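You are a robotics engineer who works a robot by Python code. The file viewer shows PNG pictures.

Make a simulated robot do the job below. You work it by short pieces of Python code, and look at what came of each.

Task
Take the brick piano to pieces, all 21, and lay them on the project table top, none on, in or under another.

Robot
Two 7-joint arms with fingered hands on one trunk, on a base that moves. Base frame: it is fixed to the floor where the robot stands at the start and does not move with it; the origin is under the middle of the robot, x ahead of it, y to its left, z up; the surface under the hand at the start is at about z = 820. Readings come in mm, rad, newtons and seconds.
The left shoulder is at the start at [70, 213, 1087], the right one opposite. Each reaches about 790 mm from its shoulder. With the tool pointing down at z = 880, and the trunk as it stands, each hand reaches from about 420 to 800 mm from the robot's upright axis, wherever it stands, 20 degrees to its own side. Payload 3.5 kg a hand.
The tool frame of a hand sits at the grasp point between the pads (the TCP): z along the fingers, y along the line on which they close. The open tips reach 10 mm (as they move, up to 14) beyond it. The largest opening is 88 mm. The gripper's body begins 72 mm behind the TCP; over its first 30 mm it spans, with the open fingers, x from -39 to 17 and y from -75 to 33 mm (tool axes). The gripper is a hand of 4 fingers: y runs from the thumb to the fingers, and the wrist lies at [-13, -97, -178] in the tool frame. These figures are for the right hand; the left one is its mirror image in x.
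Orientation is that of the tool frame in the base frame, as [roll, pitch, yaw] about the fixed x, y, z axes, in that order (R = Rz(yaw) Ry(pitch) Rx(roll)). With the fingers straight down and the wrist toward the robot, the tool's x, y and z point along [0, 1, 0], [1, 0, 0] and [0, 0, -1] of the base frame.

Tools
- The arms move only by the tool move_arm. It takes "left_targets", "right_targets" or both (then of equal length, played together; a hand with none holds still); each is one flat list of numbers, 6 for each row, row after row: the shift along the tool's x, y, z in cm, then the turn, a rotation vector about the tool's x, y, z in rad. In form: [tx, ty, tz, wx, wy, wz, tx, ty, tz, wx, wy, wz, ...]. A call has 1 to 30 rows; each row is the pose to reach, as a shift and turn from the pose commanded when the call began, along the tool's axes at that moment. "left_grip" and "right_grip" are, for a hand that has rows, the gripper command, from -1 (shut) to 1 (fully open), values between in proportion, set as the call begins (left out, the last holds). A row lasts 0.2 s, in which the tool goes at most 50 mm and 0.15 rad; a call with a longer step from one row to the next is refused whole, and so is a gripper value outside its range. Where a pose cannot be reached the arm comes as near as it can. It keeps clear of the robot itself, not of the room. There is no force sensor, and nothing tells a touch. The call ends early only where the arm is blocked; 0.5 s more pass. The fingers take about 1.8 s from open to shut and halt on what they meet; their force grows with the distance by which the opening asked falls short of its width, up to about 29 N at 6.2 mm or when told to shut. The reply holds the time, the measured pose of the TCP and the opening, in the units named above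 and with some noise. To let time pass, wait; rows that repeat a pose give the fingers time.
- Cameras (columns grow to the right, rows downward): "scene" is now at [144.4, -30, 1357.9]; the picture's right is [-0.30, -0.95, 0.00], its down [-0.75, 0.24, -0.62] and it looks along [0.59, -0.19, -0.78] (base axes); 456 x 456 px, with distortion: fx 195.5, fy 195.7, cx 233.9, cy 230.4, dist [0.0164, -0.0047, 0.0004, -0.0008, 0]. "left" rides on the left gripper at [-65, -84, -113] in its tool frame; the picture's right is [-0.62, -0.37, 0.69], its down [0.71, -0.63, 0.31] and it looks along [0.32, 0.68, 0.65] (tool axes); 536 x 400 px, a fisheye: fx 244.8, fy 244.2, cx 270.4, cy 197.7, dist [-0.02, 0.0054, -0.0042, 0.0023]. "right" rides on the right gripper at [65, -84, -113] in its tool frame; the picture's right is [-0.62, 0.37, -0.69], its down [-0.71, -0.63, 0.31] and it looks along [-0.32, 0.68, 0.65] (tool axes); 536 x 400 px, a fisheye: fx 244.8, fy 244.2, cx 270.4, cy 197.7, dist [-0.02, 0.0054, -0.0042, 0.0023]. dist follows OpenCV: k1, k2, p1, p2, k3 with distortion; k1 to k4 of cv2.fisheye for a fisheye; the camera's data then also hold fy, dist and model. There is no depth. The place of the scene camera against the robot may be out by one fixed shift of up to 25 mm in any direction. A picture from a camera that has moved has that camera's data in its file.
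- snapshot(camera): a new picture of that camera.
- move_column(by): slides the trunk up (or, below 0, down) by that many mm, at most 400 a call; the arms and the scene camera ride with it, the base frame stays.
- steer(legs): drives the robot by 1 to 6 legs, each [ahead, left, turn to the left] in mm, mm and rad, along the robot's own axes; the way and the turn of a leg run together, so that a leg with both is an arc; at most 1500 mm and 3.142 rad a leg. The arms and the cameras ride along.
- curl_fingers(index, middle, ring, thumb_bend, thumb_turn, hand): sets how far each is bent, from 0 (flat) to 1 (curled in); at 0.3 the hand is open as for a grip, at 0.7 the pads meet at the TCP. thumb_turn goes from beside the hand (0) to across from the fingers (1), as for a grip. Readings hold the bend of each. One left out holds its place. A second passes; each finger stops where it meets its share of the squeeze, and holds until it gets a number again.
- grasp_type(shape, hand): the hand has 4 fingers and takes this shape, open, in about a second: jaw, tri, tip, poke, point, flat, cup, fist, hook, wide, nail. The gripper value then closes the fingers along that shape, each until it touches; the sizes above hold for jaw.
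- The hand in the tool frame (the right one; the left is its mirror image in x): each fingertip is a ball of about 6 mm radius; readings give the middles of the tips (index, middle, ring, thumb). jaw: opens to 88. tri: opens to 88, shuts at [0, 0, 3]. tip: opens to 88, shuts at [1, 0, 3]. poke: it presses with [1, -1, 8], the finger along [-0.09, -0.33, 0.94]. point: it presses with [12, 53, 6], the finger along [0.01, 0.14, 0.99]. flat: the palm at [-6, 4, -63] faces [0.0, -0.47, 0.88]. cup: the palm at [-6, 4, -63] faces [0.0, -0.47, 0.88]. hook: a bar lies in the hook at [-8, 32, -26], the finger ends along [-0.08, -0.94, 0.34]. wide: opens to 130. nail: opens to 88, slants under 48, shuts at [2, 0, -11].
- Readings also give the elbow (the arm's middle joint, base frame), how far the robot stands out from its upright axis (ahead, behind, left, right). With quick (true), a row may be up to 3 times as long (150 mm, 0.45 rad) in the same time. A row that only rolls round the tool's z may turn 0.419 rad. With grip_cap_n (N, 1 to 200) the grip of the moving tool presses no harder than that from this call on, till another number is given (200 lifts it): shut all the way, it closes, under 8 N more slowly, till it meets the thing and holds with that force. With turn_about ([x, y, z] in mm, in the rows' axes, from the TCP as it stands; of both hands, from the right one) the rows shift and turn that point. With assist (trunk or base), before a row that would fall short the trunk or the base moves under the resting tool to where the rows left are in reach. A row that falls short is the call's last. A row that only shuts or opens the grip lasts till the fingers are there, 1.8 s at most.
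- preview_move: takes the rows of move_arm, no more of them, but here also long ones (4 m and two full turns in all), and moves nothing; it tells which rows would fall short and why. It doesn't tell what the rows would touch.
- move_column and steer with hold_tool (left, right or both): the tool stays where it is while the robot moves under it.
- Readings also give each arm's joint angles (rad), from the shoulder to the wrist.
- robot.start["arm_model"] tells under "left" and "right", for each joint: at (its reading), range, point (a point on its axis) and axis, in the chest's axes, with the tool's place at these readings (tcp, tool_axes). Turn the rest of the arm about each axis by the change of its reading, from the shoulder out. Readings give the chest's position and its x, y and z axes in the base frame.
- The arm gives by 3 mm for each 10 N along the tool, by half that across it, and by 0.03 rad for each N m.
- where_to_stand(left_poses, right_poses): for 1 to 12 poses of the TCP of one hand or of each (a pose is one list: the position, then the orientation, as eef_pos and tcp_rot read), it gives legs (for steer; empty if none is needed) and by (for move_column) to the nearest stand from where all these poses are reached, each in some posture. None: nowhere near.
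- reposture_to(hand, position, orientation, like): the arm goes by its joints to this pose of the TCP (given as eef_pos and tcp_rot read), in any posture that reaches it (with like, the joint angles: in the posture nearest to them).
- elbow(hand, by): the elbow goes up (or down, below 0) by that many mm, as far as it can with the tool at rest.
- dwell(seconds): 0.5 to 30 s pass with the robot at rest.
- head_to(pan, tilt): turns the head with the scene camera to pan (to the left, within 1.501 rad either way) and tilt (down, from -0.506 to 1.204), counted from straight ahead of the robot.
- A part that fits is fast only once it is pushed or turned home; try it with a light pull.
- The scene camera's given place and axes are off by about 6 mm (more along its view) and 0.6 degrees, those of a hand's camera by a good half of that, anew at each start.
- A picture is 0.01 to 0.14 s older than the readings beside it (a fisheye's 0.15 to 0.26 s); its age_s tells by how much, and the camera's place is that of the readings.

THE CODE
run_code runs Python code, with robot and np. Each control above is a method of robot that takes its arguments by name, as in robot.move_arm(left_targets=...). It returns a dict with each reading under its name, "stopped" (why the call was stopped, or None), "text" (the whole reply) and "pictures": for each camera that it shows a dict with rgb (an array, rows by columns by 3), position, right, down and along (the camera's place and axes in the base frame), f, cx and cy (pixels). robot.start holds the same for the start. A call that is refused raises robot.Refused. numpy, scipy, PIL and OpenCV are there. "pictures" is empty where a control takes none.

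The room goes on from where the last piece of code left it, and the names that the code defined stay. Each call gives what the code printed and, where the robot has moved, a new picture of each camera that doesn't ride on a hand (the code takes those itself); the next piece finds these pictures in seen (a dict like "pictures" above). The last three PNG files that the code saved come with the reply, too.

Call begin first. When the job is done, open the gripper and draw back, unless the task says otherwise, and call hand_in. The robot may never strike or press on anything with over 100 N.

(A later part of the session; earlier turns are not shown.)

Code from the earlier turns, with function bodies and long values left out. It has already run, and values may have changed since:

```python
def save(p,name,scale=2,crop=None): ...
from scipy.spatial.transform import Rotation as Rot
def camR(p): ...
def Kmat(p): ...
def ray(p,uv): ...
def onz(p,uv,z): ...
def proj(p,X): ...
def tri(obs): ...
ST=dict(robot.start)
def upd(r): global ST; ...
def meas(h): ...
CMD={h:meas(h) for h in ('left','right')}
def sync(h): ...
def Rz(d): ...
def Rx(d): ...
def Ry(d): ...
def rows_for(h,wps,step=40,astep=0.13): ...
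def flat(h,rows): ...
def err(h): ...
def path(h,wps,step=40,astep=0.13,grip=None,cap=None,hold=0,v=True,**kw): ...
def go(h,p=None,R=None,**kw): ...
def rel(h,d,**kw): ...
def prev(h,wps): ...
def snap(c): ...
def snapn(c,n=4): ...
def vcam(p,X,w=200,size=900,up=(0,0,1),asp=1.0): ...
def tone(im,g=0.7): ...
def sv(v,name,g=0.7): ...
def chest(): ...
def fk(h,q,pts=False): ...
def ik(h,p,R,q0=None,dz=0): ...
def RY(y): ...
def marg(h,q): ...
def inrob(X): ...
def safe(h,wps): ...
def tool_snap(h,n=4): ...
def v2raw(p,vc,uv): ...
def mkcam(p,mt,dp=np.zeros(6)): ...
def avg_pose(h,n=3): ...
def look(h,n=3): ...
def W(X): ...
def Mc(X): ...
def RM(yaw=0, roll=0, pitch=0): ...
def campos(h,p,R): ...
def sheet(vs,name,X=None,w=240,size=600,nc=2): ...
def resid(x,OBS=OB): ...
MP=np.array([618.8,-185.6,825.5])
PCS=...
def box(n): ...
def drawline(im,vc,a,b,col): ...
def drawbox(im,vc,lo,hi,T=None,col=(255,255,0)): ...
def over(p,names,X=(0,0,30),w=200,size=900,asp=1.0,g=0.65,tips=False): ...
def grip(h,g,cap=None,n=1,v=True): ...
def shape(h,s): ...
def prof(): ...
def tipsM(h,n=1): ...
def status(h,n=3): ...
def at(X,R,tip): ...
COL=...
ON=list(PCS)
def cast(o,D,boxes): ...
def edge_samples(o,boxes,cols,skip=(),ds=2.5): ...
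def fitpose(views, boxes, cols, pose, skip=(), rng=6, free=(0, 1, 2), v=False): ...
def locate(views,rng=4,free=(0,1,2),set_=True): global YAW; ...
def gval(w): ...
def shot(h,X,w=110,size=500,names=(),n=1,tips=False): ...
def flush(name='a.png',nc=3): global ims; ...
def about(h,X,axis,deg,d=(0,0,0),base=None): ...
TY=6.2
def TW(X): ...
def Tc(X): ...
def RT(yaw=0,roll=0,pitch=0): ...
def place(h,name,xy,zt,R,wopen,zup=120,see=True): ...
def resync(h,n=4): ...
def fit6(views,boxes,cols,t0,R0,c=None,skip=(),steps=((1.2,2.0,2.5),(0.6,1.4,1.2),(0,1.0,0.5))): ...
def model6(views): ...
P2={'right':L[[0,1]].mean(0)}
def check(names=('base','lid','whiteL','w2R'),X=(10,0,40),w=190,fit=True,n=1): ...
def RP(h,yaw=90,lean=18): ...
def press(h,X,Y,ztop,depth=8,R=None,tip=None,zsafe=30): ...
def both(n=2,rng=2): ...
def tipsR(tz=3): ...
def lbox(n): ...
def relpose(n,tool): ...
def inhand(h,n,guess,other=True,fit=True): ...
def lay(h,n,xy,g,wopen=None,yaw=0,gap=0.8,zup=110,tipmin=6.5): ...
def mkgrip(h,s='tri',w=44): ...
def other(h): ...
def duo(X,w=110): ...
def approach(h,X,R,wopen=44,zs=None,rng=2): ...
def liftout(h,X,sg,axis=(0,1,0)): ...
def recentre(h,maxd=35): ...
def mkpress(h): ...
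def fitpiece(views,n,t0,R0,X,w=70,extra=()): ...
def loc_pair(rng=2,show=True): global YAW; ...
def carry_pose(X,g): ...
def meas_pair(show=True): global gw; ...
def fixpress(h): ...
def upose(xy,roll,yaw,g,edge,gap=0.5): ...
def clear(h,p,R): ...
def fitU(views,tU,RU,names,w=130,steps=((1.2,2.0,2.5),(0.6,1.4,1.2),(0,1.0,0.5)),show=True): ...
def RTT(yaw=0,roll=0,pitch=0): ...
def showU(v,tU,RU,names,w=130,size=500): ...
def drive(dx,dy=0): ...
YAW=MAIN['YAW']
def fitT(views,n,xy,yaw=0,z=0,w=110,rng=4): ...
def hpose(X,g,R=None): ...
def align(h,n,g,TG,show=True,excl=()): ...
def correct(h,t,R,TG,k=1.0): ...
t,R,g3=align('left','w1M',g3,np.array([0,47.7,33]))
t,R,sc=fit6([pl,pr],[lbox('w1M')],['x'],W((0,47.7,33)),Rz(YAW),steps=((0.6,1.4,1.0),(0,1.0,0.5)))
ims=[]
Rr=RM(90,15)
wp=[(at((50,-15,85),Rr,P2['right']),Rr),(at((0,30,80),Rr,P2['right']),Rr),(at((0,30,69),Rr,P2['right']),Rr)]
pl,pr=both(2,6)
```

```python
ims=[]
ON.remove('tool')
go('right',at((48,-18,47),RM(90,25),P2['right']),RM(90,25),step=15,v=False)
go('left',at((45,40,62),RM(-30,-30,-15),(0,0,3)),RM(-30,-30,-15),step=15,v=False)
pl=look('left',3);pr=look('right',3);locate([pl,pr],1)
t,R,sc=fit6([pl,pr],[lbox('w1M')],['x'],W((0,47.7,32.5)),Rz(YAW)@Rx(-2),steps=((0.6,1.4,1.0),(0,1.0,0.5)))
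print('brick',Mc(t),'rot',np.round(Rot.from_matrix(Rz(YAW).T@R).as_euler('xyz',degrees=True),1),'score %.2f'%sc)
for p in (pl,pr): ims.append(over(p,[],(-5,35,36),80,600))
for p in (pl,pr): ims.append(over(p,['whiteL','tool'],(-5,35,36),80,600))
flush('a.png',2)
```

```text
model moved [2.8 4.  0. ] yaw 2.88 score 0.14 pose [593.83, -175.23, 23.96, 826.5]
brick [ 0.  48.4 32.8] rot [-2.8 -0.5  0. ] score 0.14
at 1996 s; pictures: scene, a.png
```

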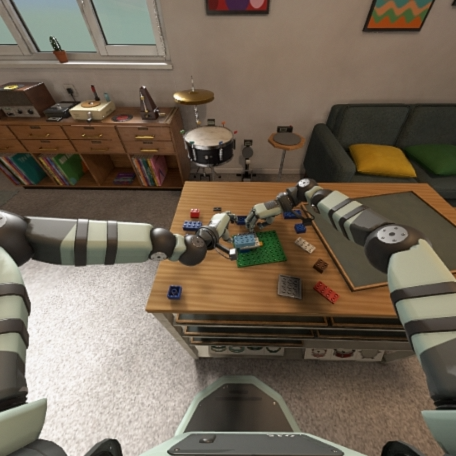

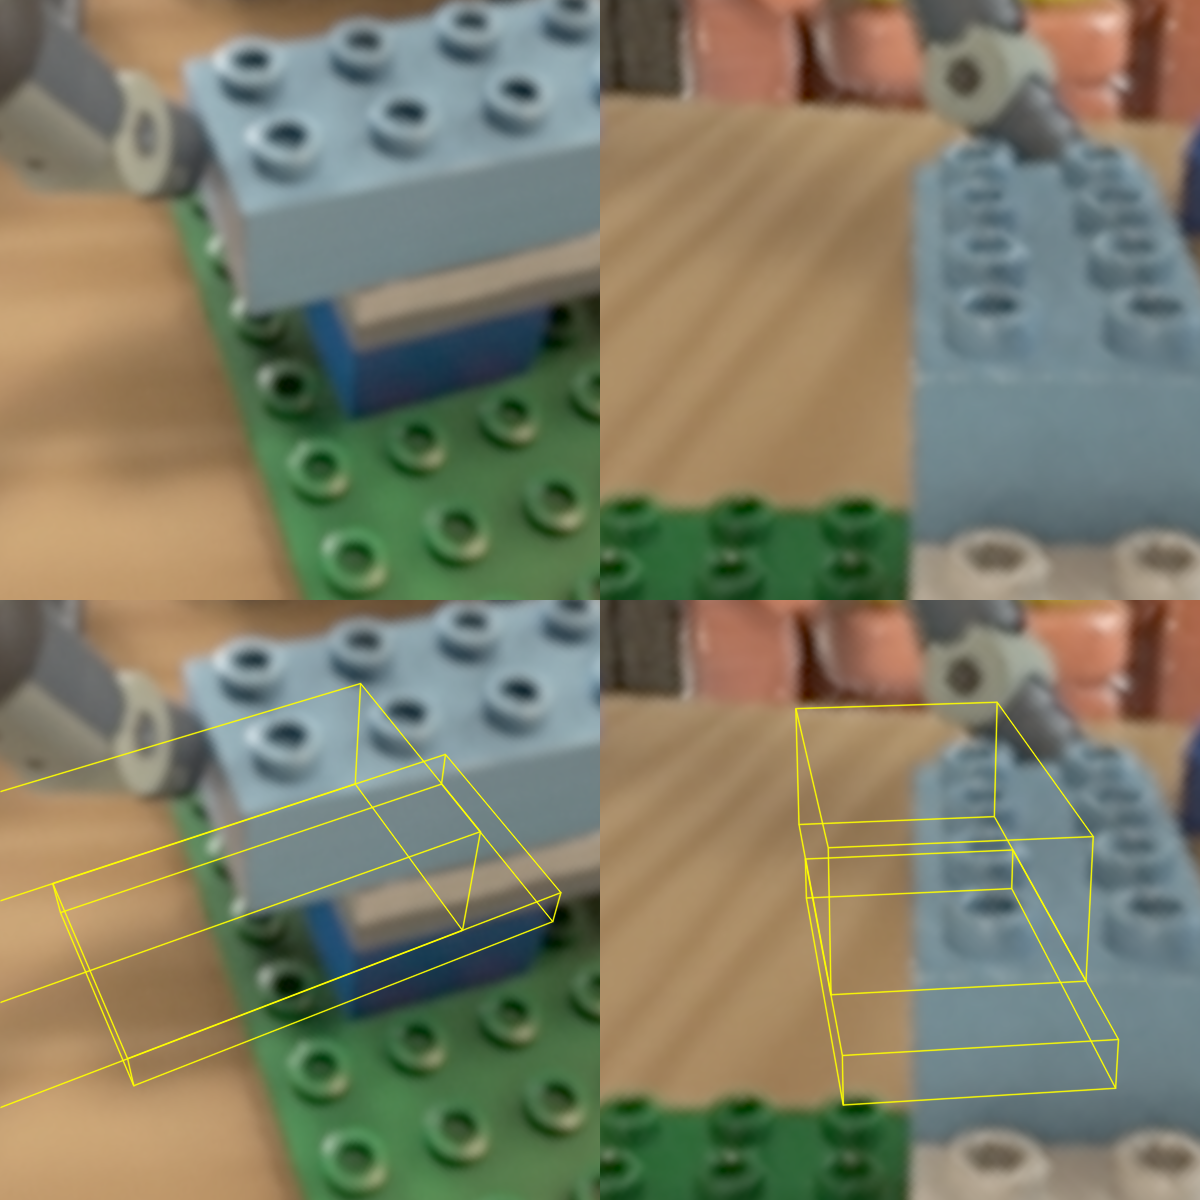

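```python
ims=[]
rel('left',Rz(YAW)@np.array([-3,8,0]),step=5,v=False)
rel('left',(0,0,40),step=10,v=False)
rel('right',(0,0,35),step=10,v=False)
MP[0],MP[1],YAW=592.69,-179.96,21.08;MP[:]=W((12,-30,0));YAW=18
go('right',at((40,-30,80),RM(90,20),P2['right']),RM(90,20),step=15,v=False)
pl=look('left',2);pr=look('right',2)
ON.append('tool');locate([pl,pr],8);locate([pl,pr],4)
for p in (pl,pr): ims.append(over(p,ON,(0,10,20),240,700))
flush('a.png',2)
```

```text
model moved [-5.2 -5.8  0. ] yaw -1.65 score 0.43 pose [611.55, -210.79, 16.35, 826.5]
model moved [-0. -0.  0.] yaw -0.00 score 0.45 pose [611.51, -210.81, 16.35, 826.5]
at 2002 s; pictures: scene, a.png
```

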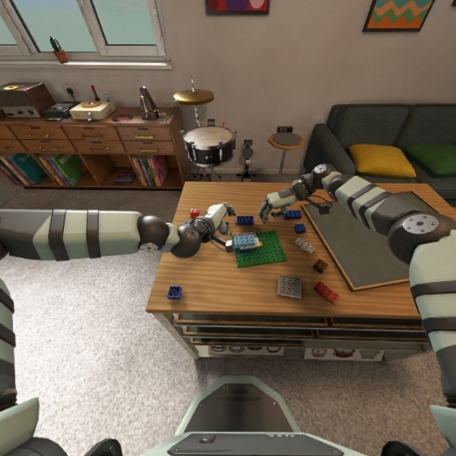

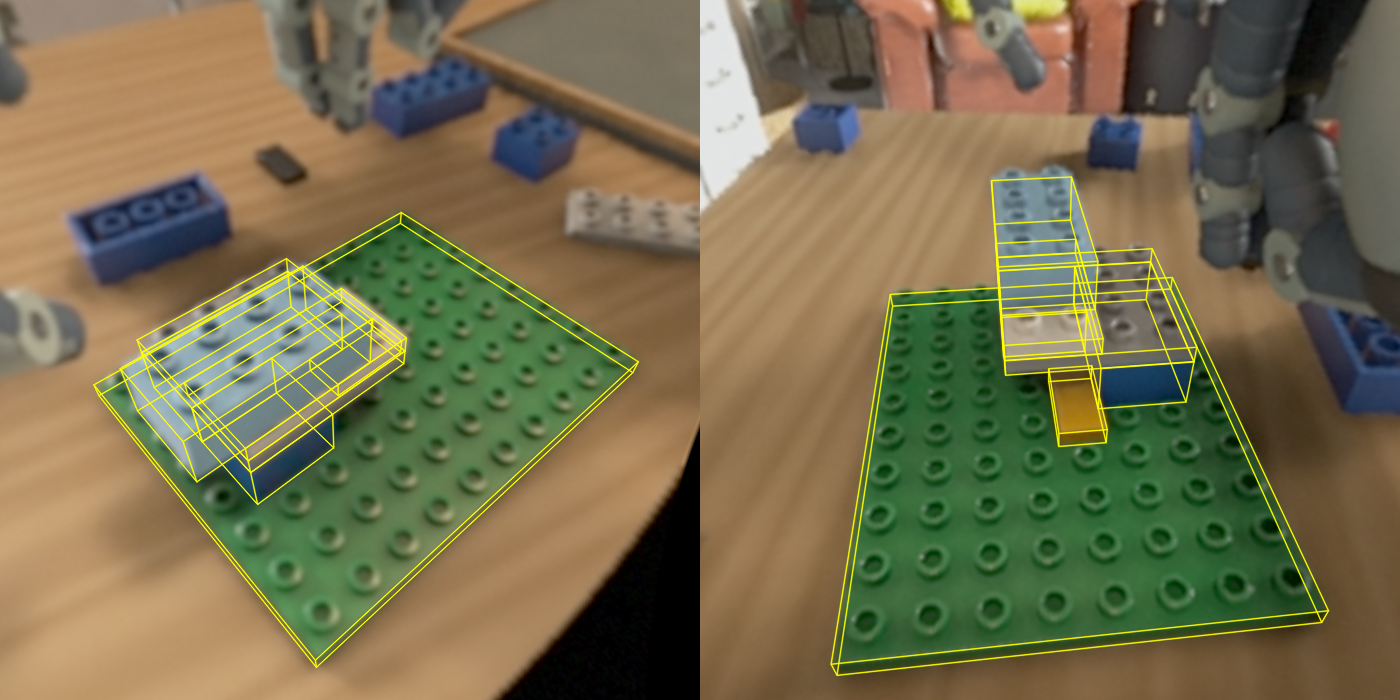

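```python
ims=[]
def fitbrick(pl,pr,show=True):
    t,R,sc=fit6([pl,pr],[lbox('w1M')],['x'],W((0,47.7,32.3)),Rz(YAW)@Rx(-1.5),steps=((0.6,1.4,1.0),(0,1.0,0.5)))
    print('brick',Mc(t),'rot',np.round(Rot.from_matrix(Rz(YAW).T@R).as_euler('xyz',degrees=True),1),'score %.2f'%sc)
fitbrick(pl,pr)
go('left',at((55,70,95),RM(-10,-25,-20),(0,0,3)),RM(-10,-25,-20),step=15,v=False)
Rr=RM(90,10)
wp=[(at((0,23,82),Rr,P2['right']),Rr),(at((0,23,70),Rr,P2['right']),Rr)];safe('right',wp);path('right',wp,step=15,v=False);resync('right',3)
shot('left',(-5,35,36),80,600,n=2)
go('right',at((0,23.3,61.5-13),Rr,P2['right']),Rr,step=5,v=False);status('right',1)
shot('left',(-5,35,36),80,600,n=1)
rel('right',(0,0,22),step=5,v=False)
shot('left',(-5,35,36),80,600,n=2)
flush('a.png',3)
```

```text
brick [ 0.  48.  33.2] rot [ 0.1 -1.2 -0.3] score 0.45
right cmd [-2.4 14.6 49.7] err [-1.   1.2 15. ] ang [ 0.9 -0.7  0. ] open 23.6 | idx [-9.  22.  61.7] mid [ 4.6 25.4 62. ] th [-8.9  7.  98.1] | loc [5.6 5.5 4. ] [  5.1  -2.3 -34.5]
at 2012 s; pictures: scene, a.png
```

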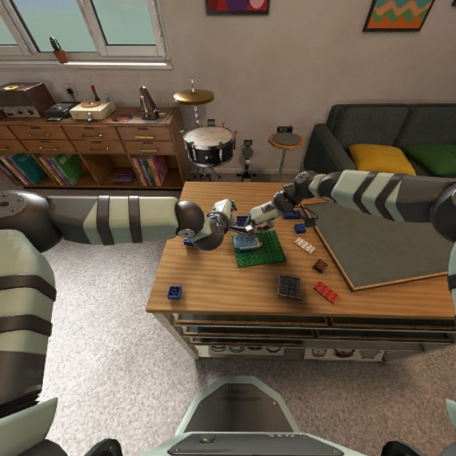

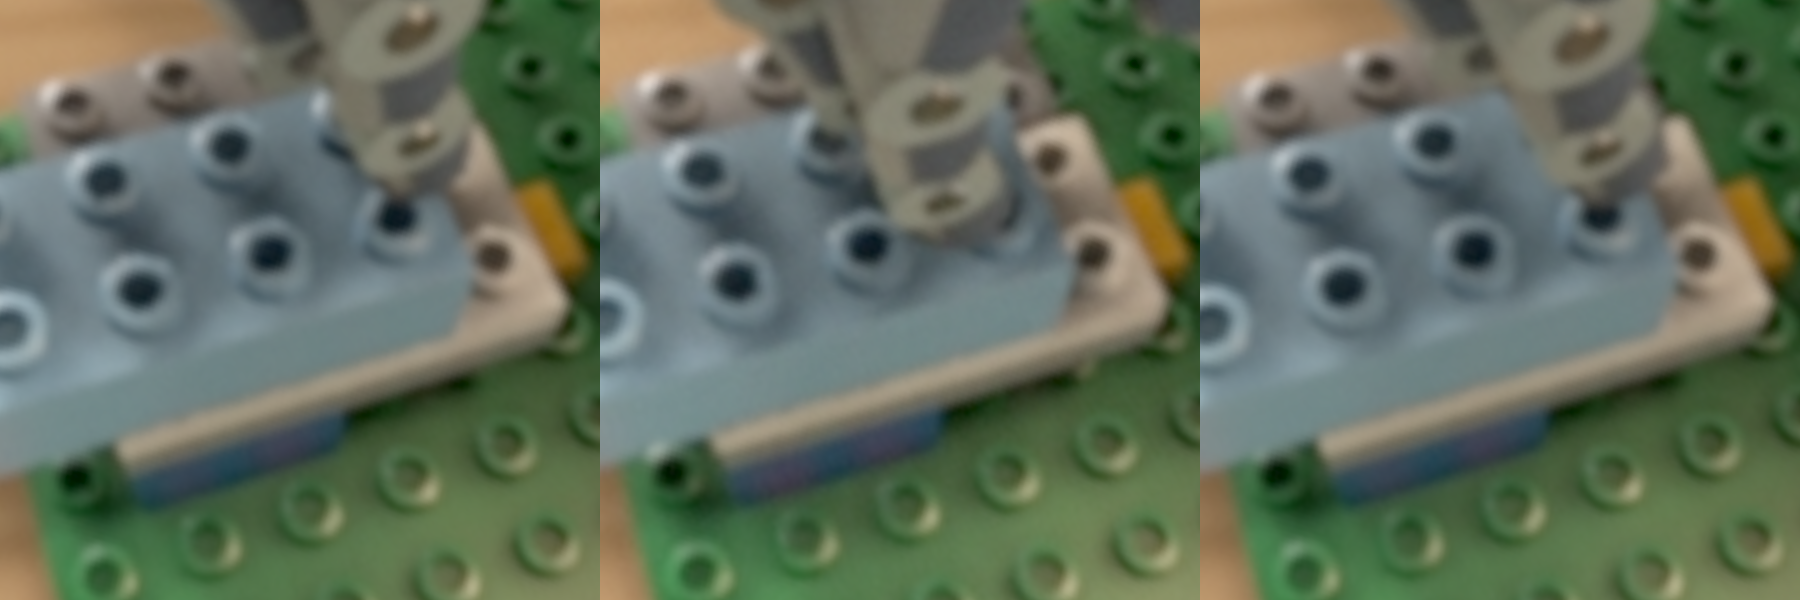

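```python
ims=[]
P2['right']=fixpress('right');Rr=RM(90,20)
go('left',at((30,75,100),RM(0,-10,5),(0,0,3)),RM(0,-10,5),step=15,v=False,grip=gval(78))
wp=[(at((-20,-10,78),Rr,P2['right']),Rr),(at((-39.75,-17,50),Rr,P2['right']),Rr),(at((-39.75,-17,18),Rr,P2['right']),Rr)];safe('right',wp);path('right',wp,step=15,v=False);resync('right',3)
pl,pr=both(2,2)
go('right',at((-39.75,-17,6.5-5),Rr,P2['right']),Rr,step=4,v=False);status('right',1)
rel('right',(0,18,0),step=6,v=False);MP[1]+=17
go('right',CMD['right'][0]+[0,0,14],step=4,v=False)
pl,pr=both(2,5);fitbrick(pl,pr)
for p in (pl,pr): ims.append(over(p,ON,(0,20,25),160,600))
flush('a.png',2)
```

```text
model moved [2.2 0.2 0. ] yaw 0.18 score 0.28 pose [613.52, -209.97, 16.53, 826.5]
right cmd [-41.9 -26.2   2.3] err [ 0.8 -0.6  4.9] ang [ 0.3 -0.5  0.1] open 23.9 | idx [-46.1 -17.8   6.2] mid [-33.  -17.7   6.5] th [-46.6 -41.5  38.2] | loc [5. 8. 4.] [  5.2  -3.1 -34.2]
model moved [-2.  -4.9  0. ] yaw 0.92 score 0.29 pose [613.01, -198.24, 17.46, 826.5]
brick [-2.7 46.5 39.4] rot [-3.9  3.2 -1.8] score 0.28
at 2030 s; pictures: scene, a.png
```

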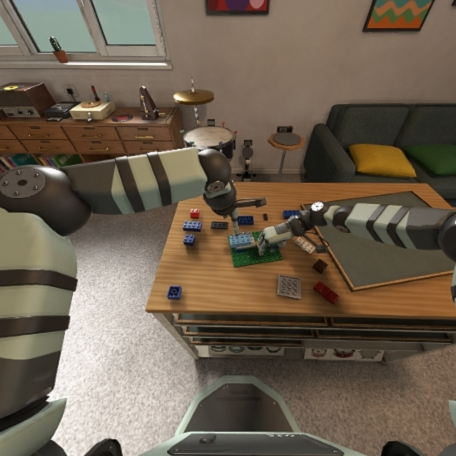

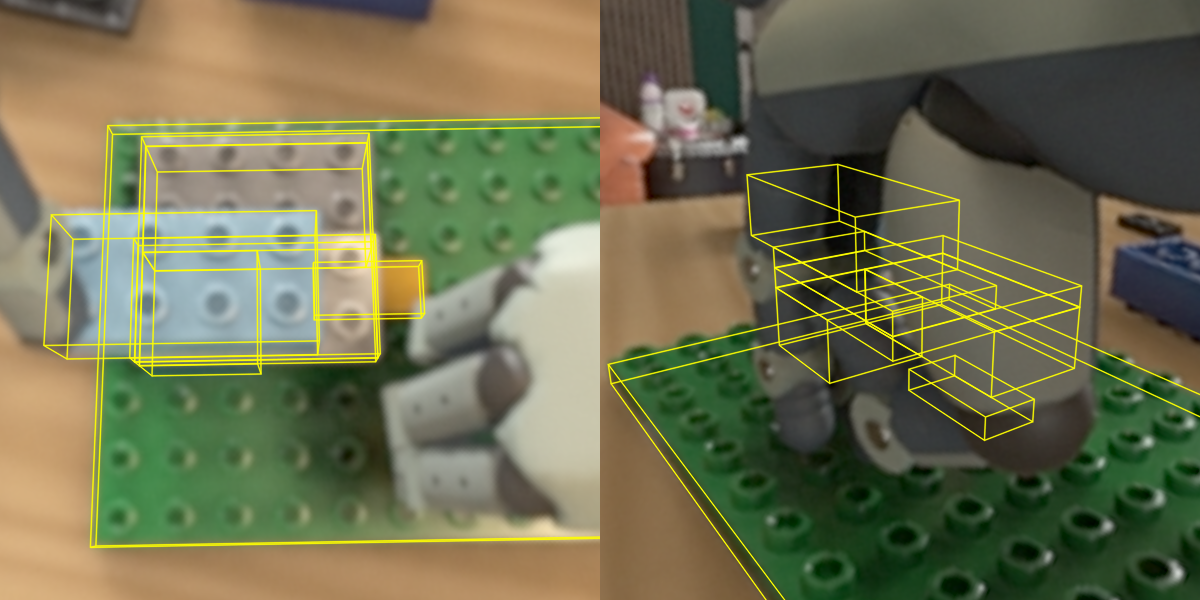

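```python
ims=[]
locate([pl],2)
Rk=RM(0,-2,13.5);Xk=np.array([15.9,44,31.0])
wp=[(at(Xk+[0,3,45],Rk,(0,0,3)),Rk),(at(Xk+[0,0,25],Rk,(0,0,3)),Rk)];safe('left',wp+[(at(Xk,Rk,(0,0,3)),Rk)]);path('left',wp,step=15,v=False);resync('left',3)
pl=look('left',3);locate([pl],1.5);ims.append(over(pl,ON,(5,30,30),130,500))
go('left',at(Xk,Rk,(0,0,3)),Rk,step=5,v=False)
grip('left',gval(68),n=2,v=False)
E,T,L=status('left',3)
shot('left',(5,35,32),100);flush('a.png',2)
```

```text
model moved [-0.1 -0.8  0. ] yaw -0.06 score 0.41 pose [613.13, -199.05, 17.39, 826.5]
model moved [-0.2  1.5  0. ] yaw 0.05 score 0.34 pose [612.54, -197.66, 17.44, 826.5]
left cmd [16.6 44.1 33.9] err [-0.2 -0.3 -1.2] ang [ 0.1 -0.   0. ] open 66.3 | idx [54.7 36.4 20.2] mid [54.6 51.6 19.6] th [-24.7  44.8  39.6] | loc [-7.  40.2  3.4] [  0.7 -41.6   2.8]
at 2040 s; pictures: scene, a.png
```

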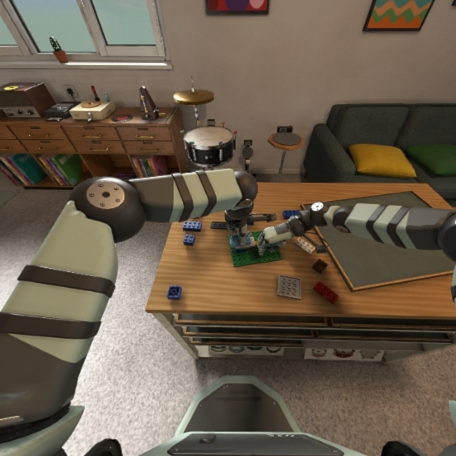

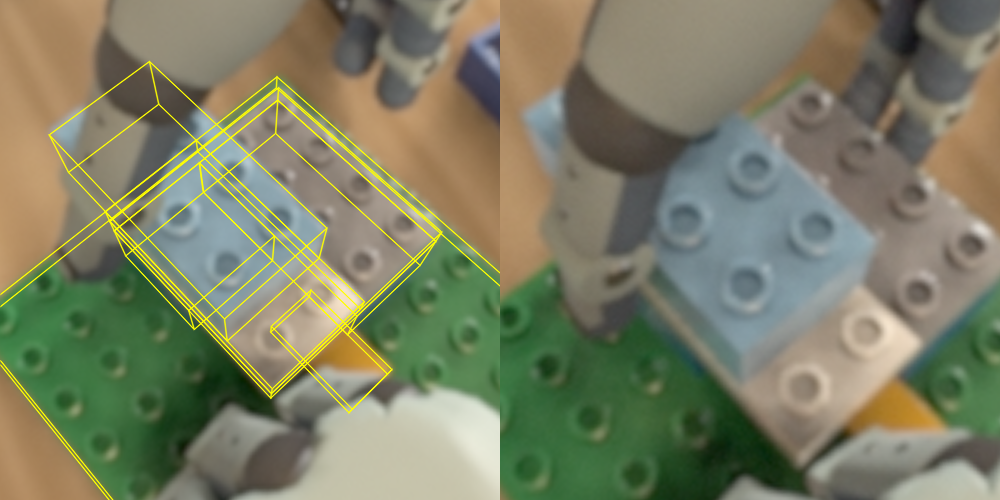

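```python
ims=[]
Rk=RM(0,-1,10.5);Xk=np.array([16.4,43,31.7])
go('left',at(Xk,Rk,(0,0,3)),Rk,step=3,astep=0.04,v=False);status('left',1)
go('right',at((-39.75,-17,12),Rr,P2['right']),Rr,step=5,v=False)
go('right',at((-39.75,-17,6.3-6),Rr,P2['right']),Rr,step=4,v=False);status('right',1)
grip('left',gval(50),cap=200,n=5,v=False);E,T,L=status('left',1)
shot('left',(5,30,32),90,450)
b0=CMD['left']
for a in (2,4):
    if ST['left_opening']<52.3: break
    go('left',*about('left',(47.7,43,24),(0,1,0),a,(0,0,0),base=b0),step=3,astep=0.04,v=False);status('left',1)
    shot('left',(5,30,32),90,450)
flush('a.png',3)
```

```text
left cmd [16.9 43.1 34.6] err [ 0.4  0.1 -0.3] ang [-0.1  0.2 -0.1] open 65.8 | idx [56.3 35.9 23.6] mid [56.3 51.1 23.2] th [-24.   44.   39.3] | loc [-7.  40.2  3.4] [  0.7 -41.6   2.8]
right cmd [-42.1 -26.1   1.1] err [-0.6  1.9 10.5] ang [ 0.4 -0.8  0.4] open 24.0 | idx [-47.6 -16.   11.5] mid [-34.  -25.3  11.1] th [-48.2 -37.6  43. ] | loc [5.  7.7 2.9] [  5.   -1.6 -34.2]
left cmd [16.9 43.1 34.6] err [-0.6  1.8  3.3] ang [ 0. -1.  0.] open 54.0 | idx [46.5 37.9 29.8] mid [49.2 51.8 28.9] th [-19.3  44.9  41.7] | loc [-6.8 31.1  3.1] [  0.  -35.8   2.2]
left cmd [17.3 43.1 35.7] err [0.2 0.9 3. ] ang [-0.  -1.5 -0. ] open 53.6 | idx [48.7 37.1 30.2] mid [51.4 51.9 29.8] th [-17.6  44.2  42.2] | loc [-6.7 32.2  2.5] [  0.2 -35.2   3.3]
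left cmd [17.8 43.1 36.8] err [ 0.7 -0.3  4.3] ang [-0.1 -0.9  0. ] open 51.0 | idx [47.8 34.5 30.9] mid [49.9 50.4 28.9] th [-14.7  44.   45.5] | loc [-8.2 31.   3.2] [  1.2 -33.2   3.5]
at 2050 s; pictures: scene, a.png
```

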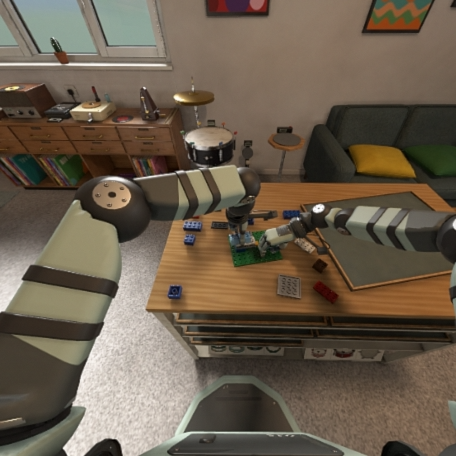

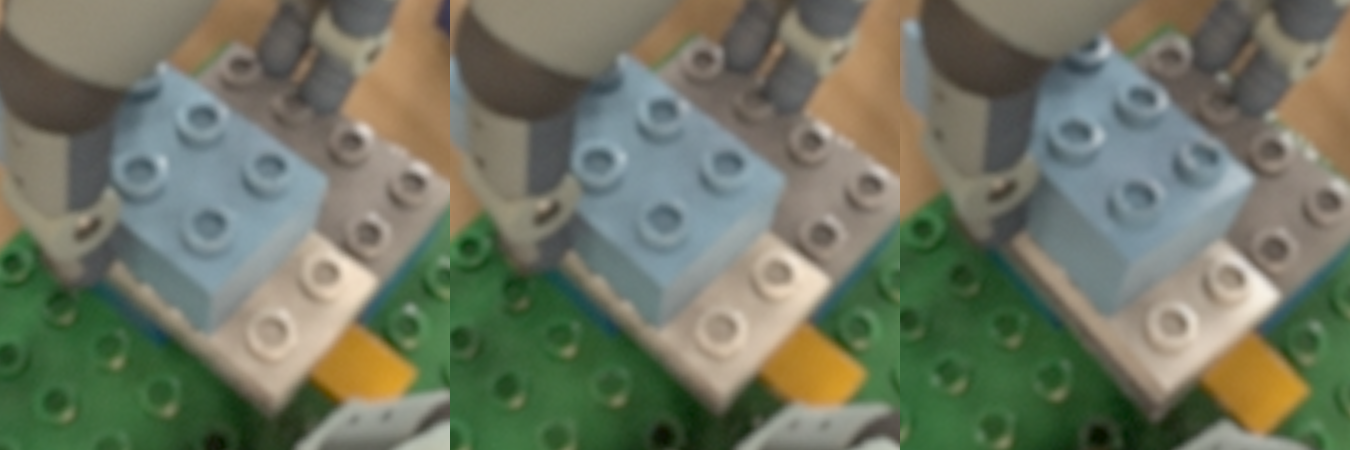

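```python
ims=[]
rel('right',(0,0,16),step=4,v=False)
wp=[(at((-30,-45,55),Rr,P2['right']),Rr),(at((55,-35,42),RM(90,25),P2['right']),RM(90,25))];safe('right',wp);path('right',wp,step=15,v=False)
pl=look('left',3);pr=look('right',3)
for p in (pl,pr): ims.append(over(p,[],(5,25,32),80,700))
flush('a.png',2);status('left',1)
```

```text
right hand would fall short: row 2 (row 2: the arm is stretched; short by 4.0 mm and 0.0 rad; the last pose is in reach with the trunk moved by -50.0 mm; with assist the robot looks for a place from which the rows are in reach)
right fingertips at the last pose, as now bent (base frame): [[669.0, -218.0, 869.0], [683.0, -221.0, 866.0], [703.0, -242.0, 907.0], [676.0, -242.0, 897.0]]
Traceback (most recent call last):
  File "code184", line 3, in <module>
    wp=[(at((-30,-45,55),Rr,P2['right']),Rr),(at((55,-35,42),RM(90,25),P2['right']),RM(90,25))];safe('right',wp);path('right',wp,step=15,v=False)
                                                                                                ~~~~^^^^^^^^^^^^
  File "code10", line 6, in safe
    print(t); raise RuntimeError('reach')
              ^^^^^^^^^^^^^^^^^^^^^^^^^^^
RuntimeError: reach
at 2051 s; pictures: scene
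```

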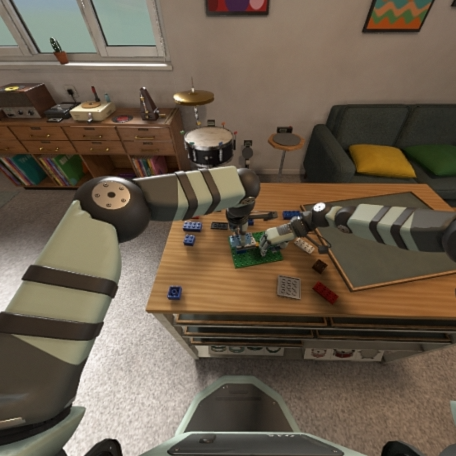

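```python
ims=[]
wp=[(at((-30,-45,50),Rr,P2['right']),Rr),(at((42,-38,42),RM(80,28),P2['right']),RM(80,28))];safe('right',wp);path('right',wp,step=15,v=False)
pl=look('left',3);pr=look('right',3)
for p in (pl,pr): ims.append(over(p,[],(5,25,32),80,700))
flush('a.png',2);status('left',1)
```

```text
left cmd [17.8 43.1 36.8] err [-1.3 -0.2  4.3] ang [ 0.  -0.3 -0.2] open 50.4 | idx [45.7 35.5 30. ] mid [45.1 49.6 30.3] th [-15.4  42.9  46.3] | loc [-7.1 31.1  3.7] [ -0.1 -32.2   2.8]
at 2058 s; pictures: scene, a.png
```

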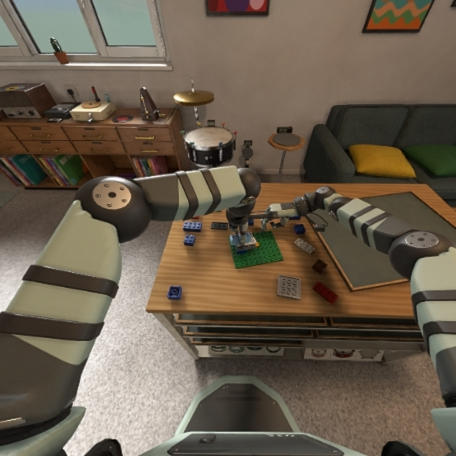

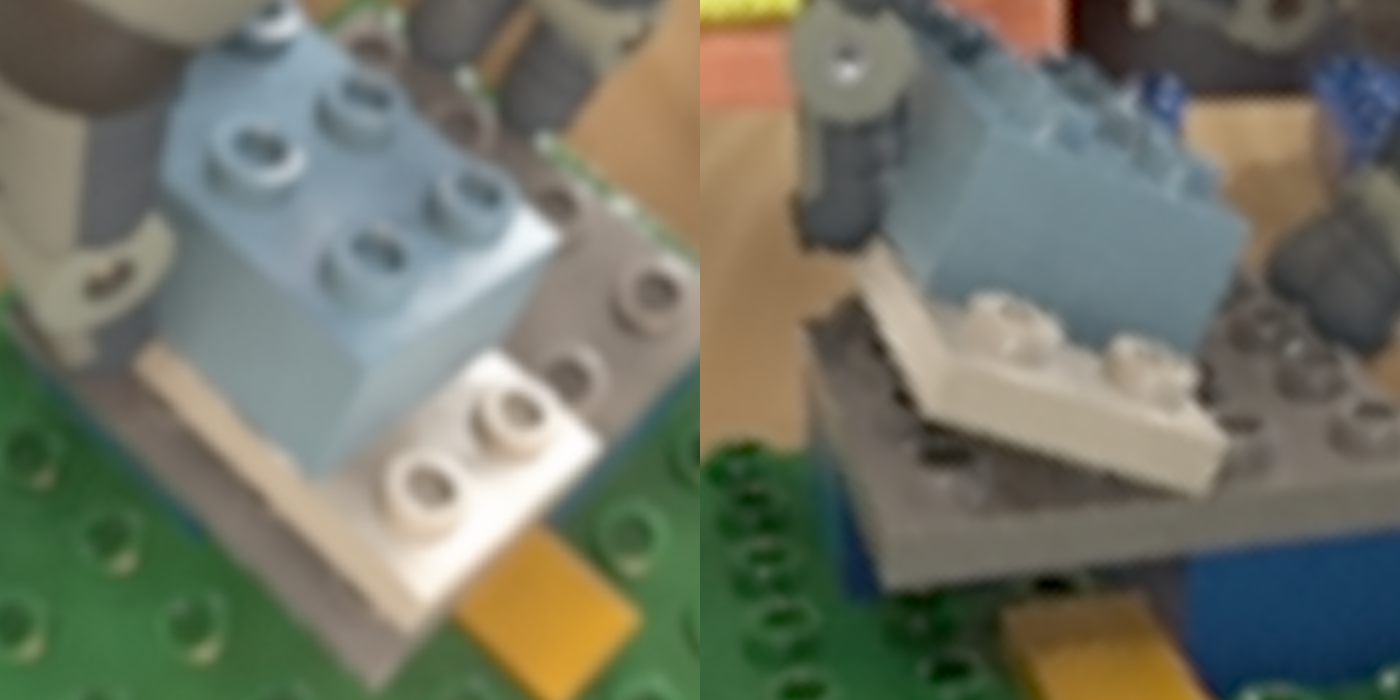

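```python
ims=[]
rel('left',(0,0,3),step=1.5,v=False)
for w in (56,62,70): grip('left',gval(w),n=2,v=False)
rel('left',(0,0,14),step=5,v=False)
go('left',at((8,47,72),RM(0,-2,0),(0,0,3)),RM(0,-2,0),step=8,astep=0.08,v=False)
grip('left',gval(48),n=3,v=False);resync('left',3)
for n in ('tool','whiteL'): ON.remove(n)
pl,pr=both(3,3)
tP,RP_=fitU([pl,pr],W((0,0,2)),Rz(YAW),['whiteL','tool'],w=100)
print(Mc(tP+RP_@[0,40,31.8]),np.round(Rot.from_matrix(Rz(YAW).T@RP_).as_euler('xyz',degrees=True),1))
for p in (pl,pr): ims.append(over(p,[],(5,25,32),80,500))
flush('a.png',2)
```

```text
model moved [-1.2 -3.   0. ] yaw 1.34 score 0.41 pose [612.27, -200.91, 18.79, 826.5]
score 0.41 centre [-16.2  29.1  46.7] rot [ 0.9  1.3 12. ]
[ 3.3 39.3 37.1] [ 0.9  1.3 -0.6]
at 2072 s; pictures: scene, a.png
```

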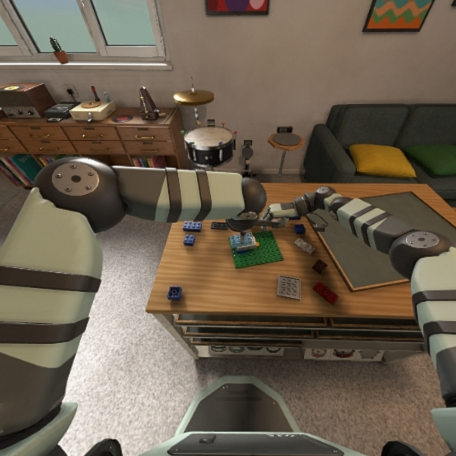

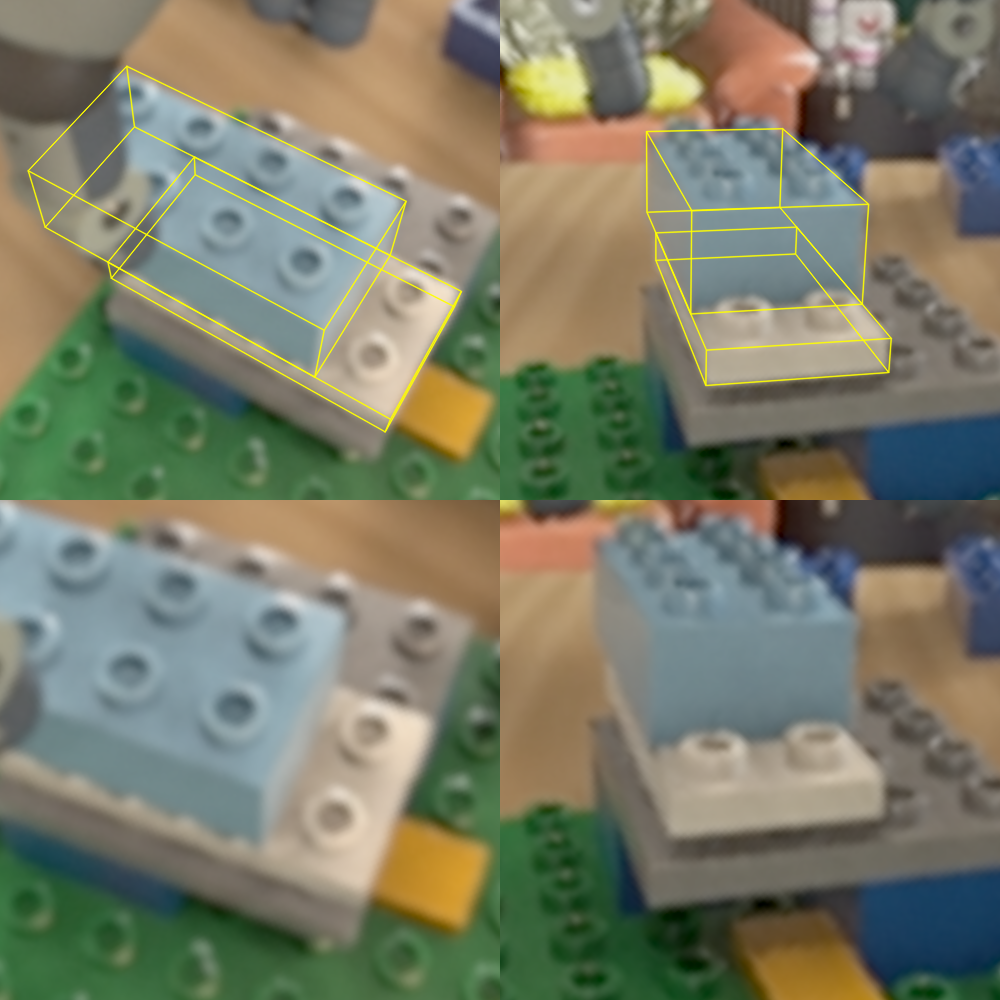

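```python
ims=[]
Rk=RM(0,0,2);Xk=np.array([4,46,47.5])
go('left',at(Xk,Rk,(0,0,3)),Rk,step=6,v=False)
grip('left',gval(22),cap=12,n=6,v=False);status('left',1)
tl_=avg_pose('left',1)
tB=tP+RP_@[0,47.7,31.8];gM=(tl_[1].T@(tB-tl_[0]),tl_[1].T@RP_)
rel('left',(0,0,7),step=2,v=False);status('left',1)
duo((5,30,38),90);flush('a.png',2)
```

```text
left cmd [ 4.1 46.  50.5] err [-0.6  1.3 -0.1] ang [-0.1 -0.   0. ] open 25.9 | idx [22.2 41.3 46. ] mid [22.3 55.3 46.4] th [-17.   47.4  48.5] | loc [-6.  18.9  3.8] [  0.1 -20.4   2.6]
left cmd [ 4.1 46.  57.5] err [1.2 1.7 0.5] ang [-0.1 -0.   0. ] open 25.6 | idx [24.  41.7 53.6] mid [24.  54.5 53.3] th [-14.9  49.6  56.2] | loc [-6.  18.9  3.8] [  2.  -20.1   2.5]
at 2079 s; pictures: scene, a.png
```

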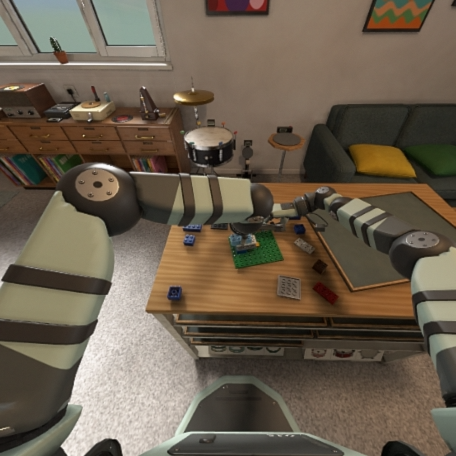

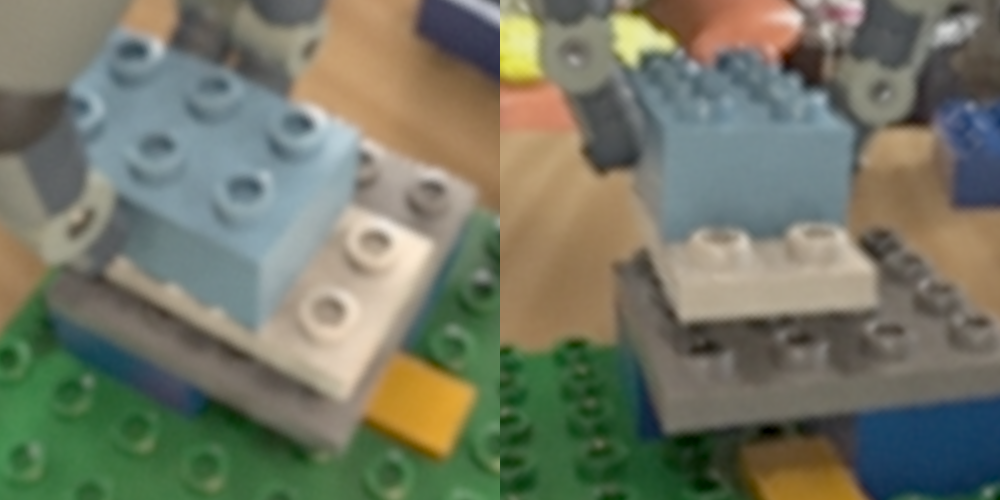

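```python
ims=[]
MAIN=dict(MP=MP.copy(),YAW=YAW,ON=list(ON))
tl_=avg_pose('left',1);gP=(tl_[1].T@(tP+[0,0,7.5]-tl_[0]),tl_[1].T@RP_)
Rq=Rz(TY);tq=TW((-120,205,0))-Rq@[0,31.8,25.44]
R=Rq@gP[1].T;p=tq-R@gP[0]
p0=CMD['left'][0]+[0,0,6];pa=p.copy();pa[2]=p0[2]
Rr=RTT(90,26);print(prev('right',[(TW((-100,100,90)),Rr),(TW((-122,176,20))-Rr@P2['right'],Rr),(TW((-122,176,8))-Rr@P2['right'],Rr)])[:200])
wp=[(p0,CMD['left'][1]),(pa,R),(p+[0,0,10],R)];safe('left',wp+[(p,R)]);path('left',wp,step=15,astep=0.08,v=False);resync('left',3)
go('left',p+[0,0,0.5],R,step=3,v=False);status('left',1)
MP[:]=tq;YAW=TY;ON[:]=['whiteL','tool']
pl=look('left',2);ims.append(over(pl,ON,(0,35,35),110,600));flush('a.png',1)
```

```text
right hand would fall short: row 1, 2, 3 (row 1: the arm would meet the other arm; short by 55.0 mm and 0.017 rad; the last pose is in reach with the trunk moved by 50.0 mm; with assist the robot look
left cmd [-54.4 249.3  13.8] err [-0.1  0.   1.1] ang [-0.  -0.4 -0.2] open 25.4 | idx [-37.4 238.3  10.2] mid [-34.7 252.   11.8] th [-74.  253.8  12.6] | loc [-7.  19.2  4.7] [  0.2 -19.9   2.4]
at 2088 s; pictures: scene, a.png
```

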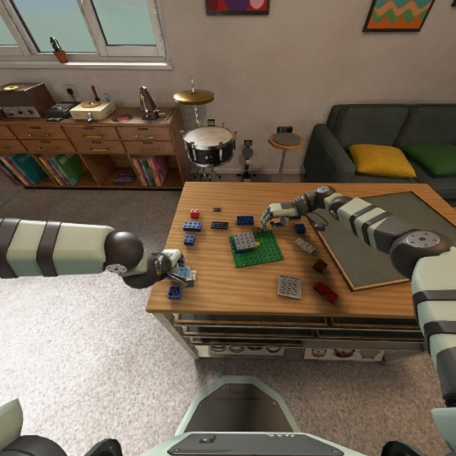

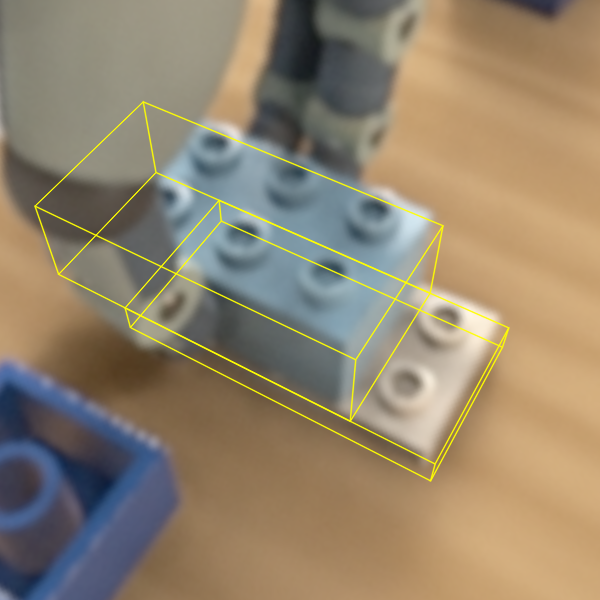

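```python
ims=[]
P2['right']=fixpress('right')
Rr=RM(90,27)
wp=[(TW((10,-50,95)),RM(80,27)),(at((-2,-60,115),Rr,P2['right']),Rr),(at((-2,-8,70),Rr,P2['right']),Rr),(at((-2,3,52),Rr,P2['right']),Rr)]
print(prev('right',wp+[(at((-2,3,36),Rr,P2['right']),Rr)])[:400])
```

```text
every row is in reach
right fingertips at the last pose, as now bent (base frame): [[474.0, -29.0, 830.0], [488.0, -28.0, 830.0], [504.0, -61.0, 868.0], [477.0, -56.0, 858.0]]
at 2092 s; pictures: scene
```

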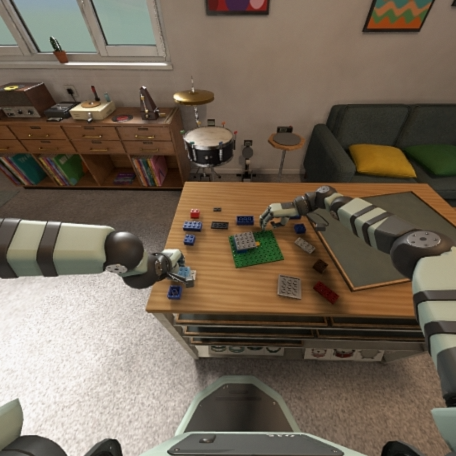

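```python
ims=[]
path('right',wp,step=25,v=False);resync('right',3)
pl=look('left',2);pr=look('right',2)
t_,R_=fitU([pl,pr],MP.copy(),Rz(YAW),['whiteL','tool'],w=100)
print(Mc(t_+R_@[0,0,31.8]),np.round(Rot.from_matrix(Rz(YAW).T@R_).as_euler('xyz',degrees=True),1));status('right',1)
flush('a.png',2)
```

```text
score 0.23 centre [-119.7  215.    11.1] rot [-1.2 -1.2  1.6]
[ 1.5  2.  34.2] [-1.2 -1.2  1.6]
right cmd [-4.4 -6.7 51. ] err [-0.  0. -0.] ang [ 0. -0.  0.] open 23.9 | idx [-9.2  2.1 52.4] mid [ 4.8  0.7 51.3] th [ -9.4 -24.2  80.1] | loc [4.8 8.4 2.7] [  4.8  -2.5 -33.9]
at 2101 s; pictures: scene, a.png
```

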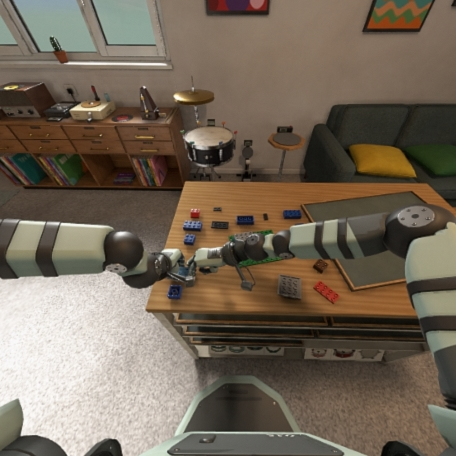

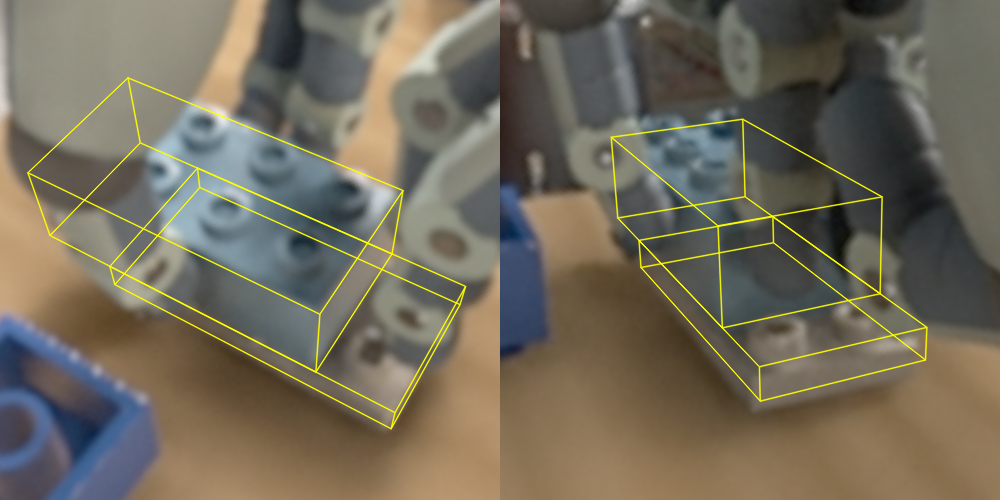

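```python
ims=[]
grip('left',gval(21),cap=200,n=2,v=False)
go('right',at((-1,6.5,47),Rr,P2['right']),Rr,step=4,v=False)
go('right',at((-1,6.5,36.5),Rr,P2['right']),Rr,step=4,v=False);status('right',1)
b0=CMD['left']
for a in (5,10):
    go('left',*about('left',(17,46,33),(0,1,0),a,(0,0,0),base=b0),step=2,astep=0.045,v=False);status('left',1)
    shot('right',(0,20,35),80,450)
rel('left',(0,0,4),step=2,v=False);status('left',1);shot('right',(0,20,35),80,450)
flush('a.png',3)
```

```text
right cmd [-3.2 -1.5 35.7] err [1.5 0.7 6.3] ang [ 1.  -0.2  0.3] open 23.9 | idx [-6.5  7.8 43.5] mid [ 7.   7.2 41.9] th [ -6.9 -18.1  71.6] | loc [4.8 8.4 2.7] [  5.2  -1.3 -34.3]
left cmd [ 2.8 48.5 46.9] err [-1.2  0.6 -0.7] ang [-0.3 -0.4 -0.1] open 24.7 | idx [18.8 42.3 41.7] mid [19.8 57.3 40.9] th [-19.4  48.5  46.5] | loc [-6.9 17.6  3.1] [ -0.5 -20.9   1.7]
left cmd [ 4.  48.5 48.1] err [-0.2  0.7 -0.8] ang [ 0.1 -0.4 -0.2] open 24.0 | idx [20.8 42.2 41.3] mid [21.6 57.4 40.5] th [-17.   50.2  47.1] | loc [-7.1 17.7  3. ] [  1.1 -20.5   4. ]
left cmd [ 4.  48.5 52.1] err [ 0.2  0.2 -2. ] ang [ 0.1 -0.3 -0.1] open 24.3 | idx [21.1 42.1 42.7] mid [20.4 56.5 44.2] th [-16.7  48.9  51.8] | loc [-6.7 17.9  4.4] [  0.3 -20.9   2.1]
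at 2110 s; pictures: scene, a.png
```

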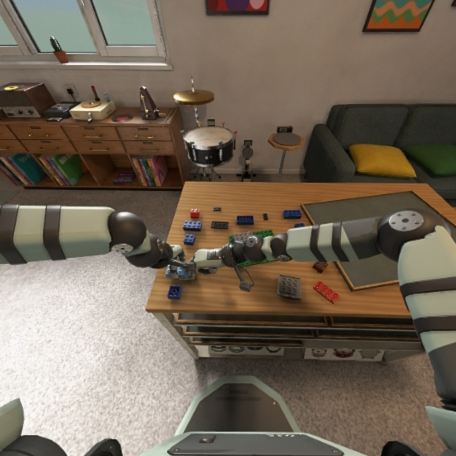

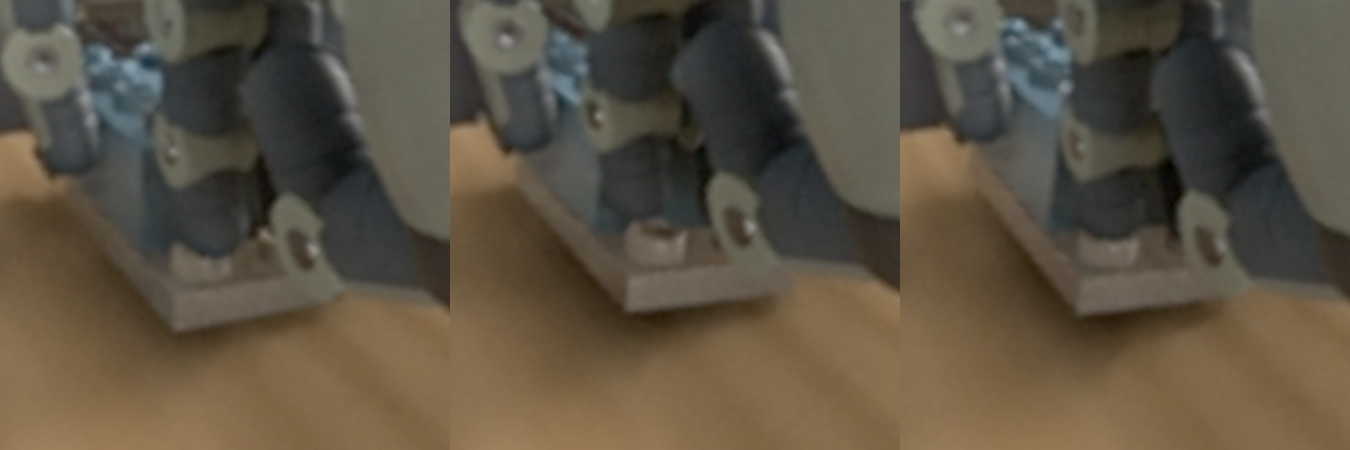

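```python
ims=[]
status('right',2)
pl=look('left',3);pr=look('right',3)
for p in (pl,pr): ims.append(over(p,[],(0,25,35),80,700,g=0.5))
flush('a.png',2)
```

```text
right cmd [-3.2 -1.5 35.7] err [ 1.8 -0.4  7.3] ang [ 1.1 -0.1 -0. ] open 26.0 | idx [-6.3  9.6 44.1] mid [ 8.6  8.7 44.2] th [ -6.7 -20.1  71.8] | loc [ 4.9 10.6  4.4] [  5.3  -2.5 -34.1]
at 2114 s; pictures: scene, a.png
```

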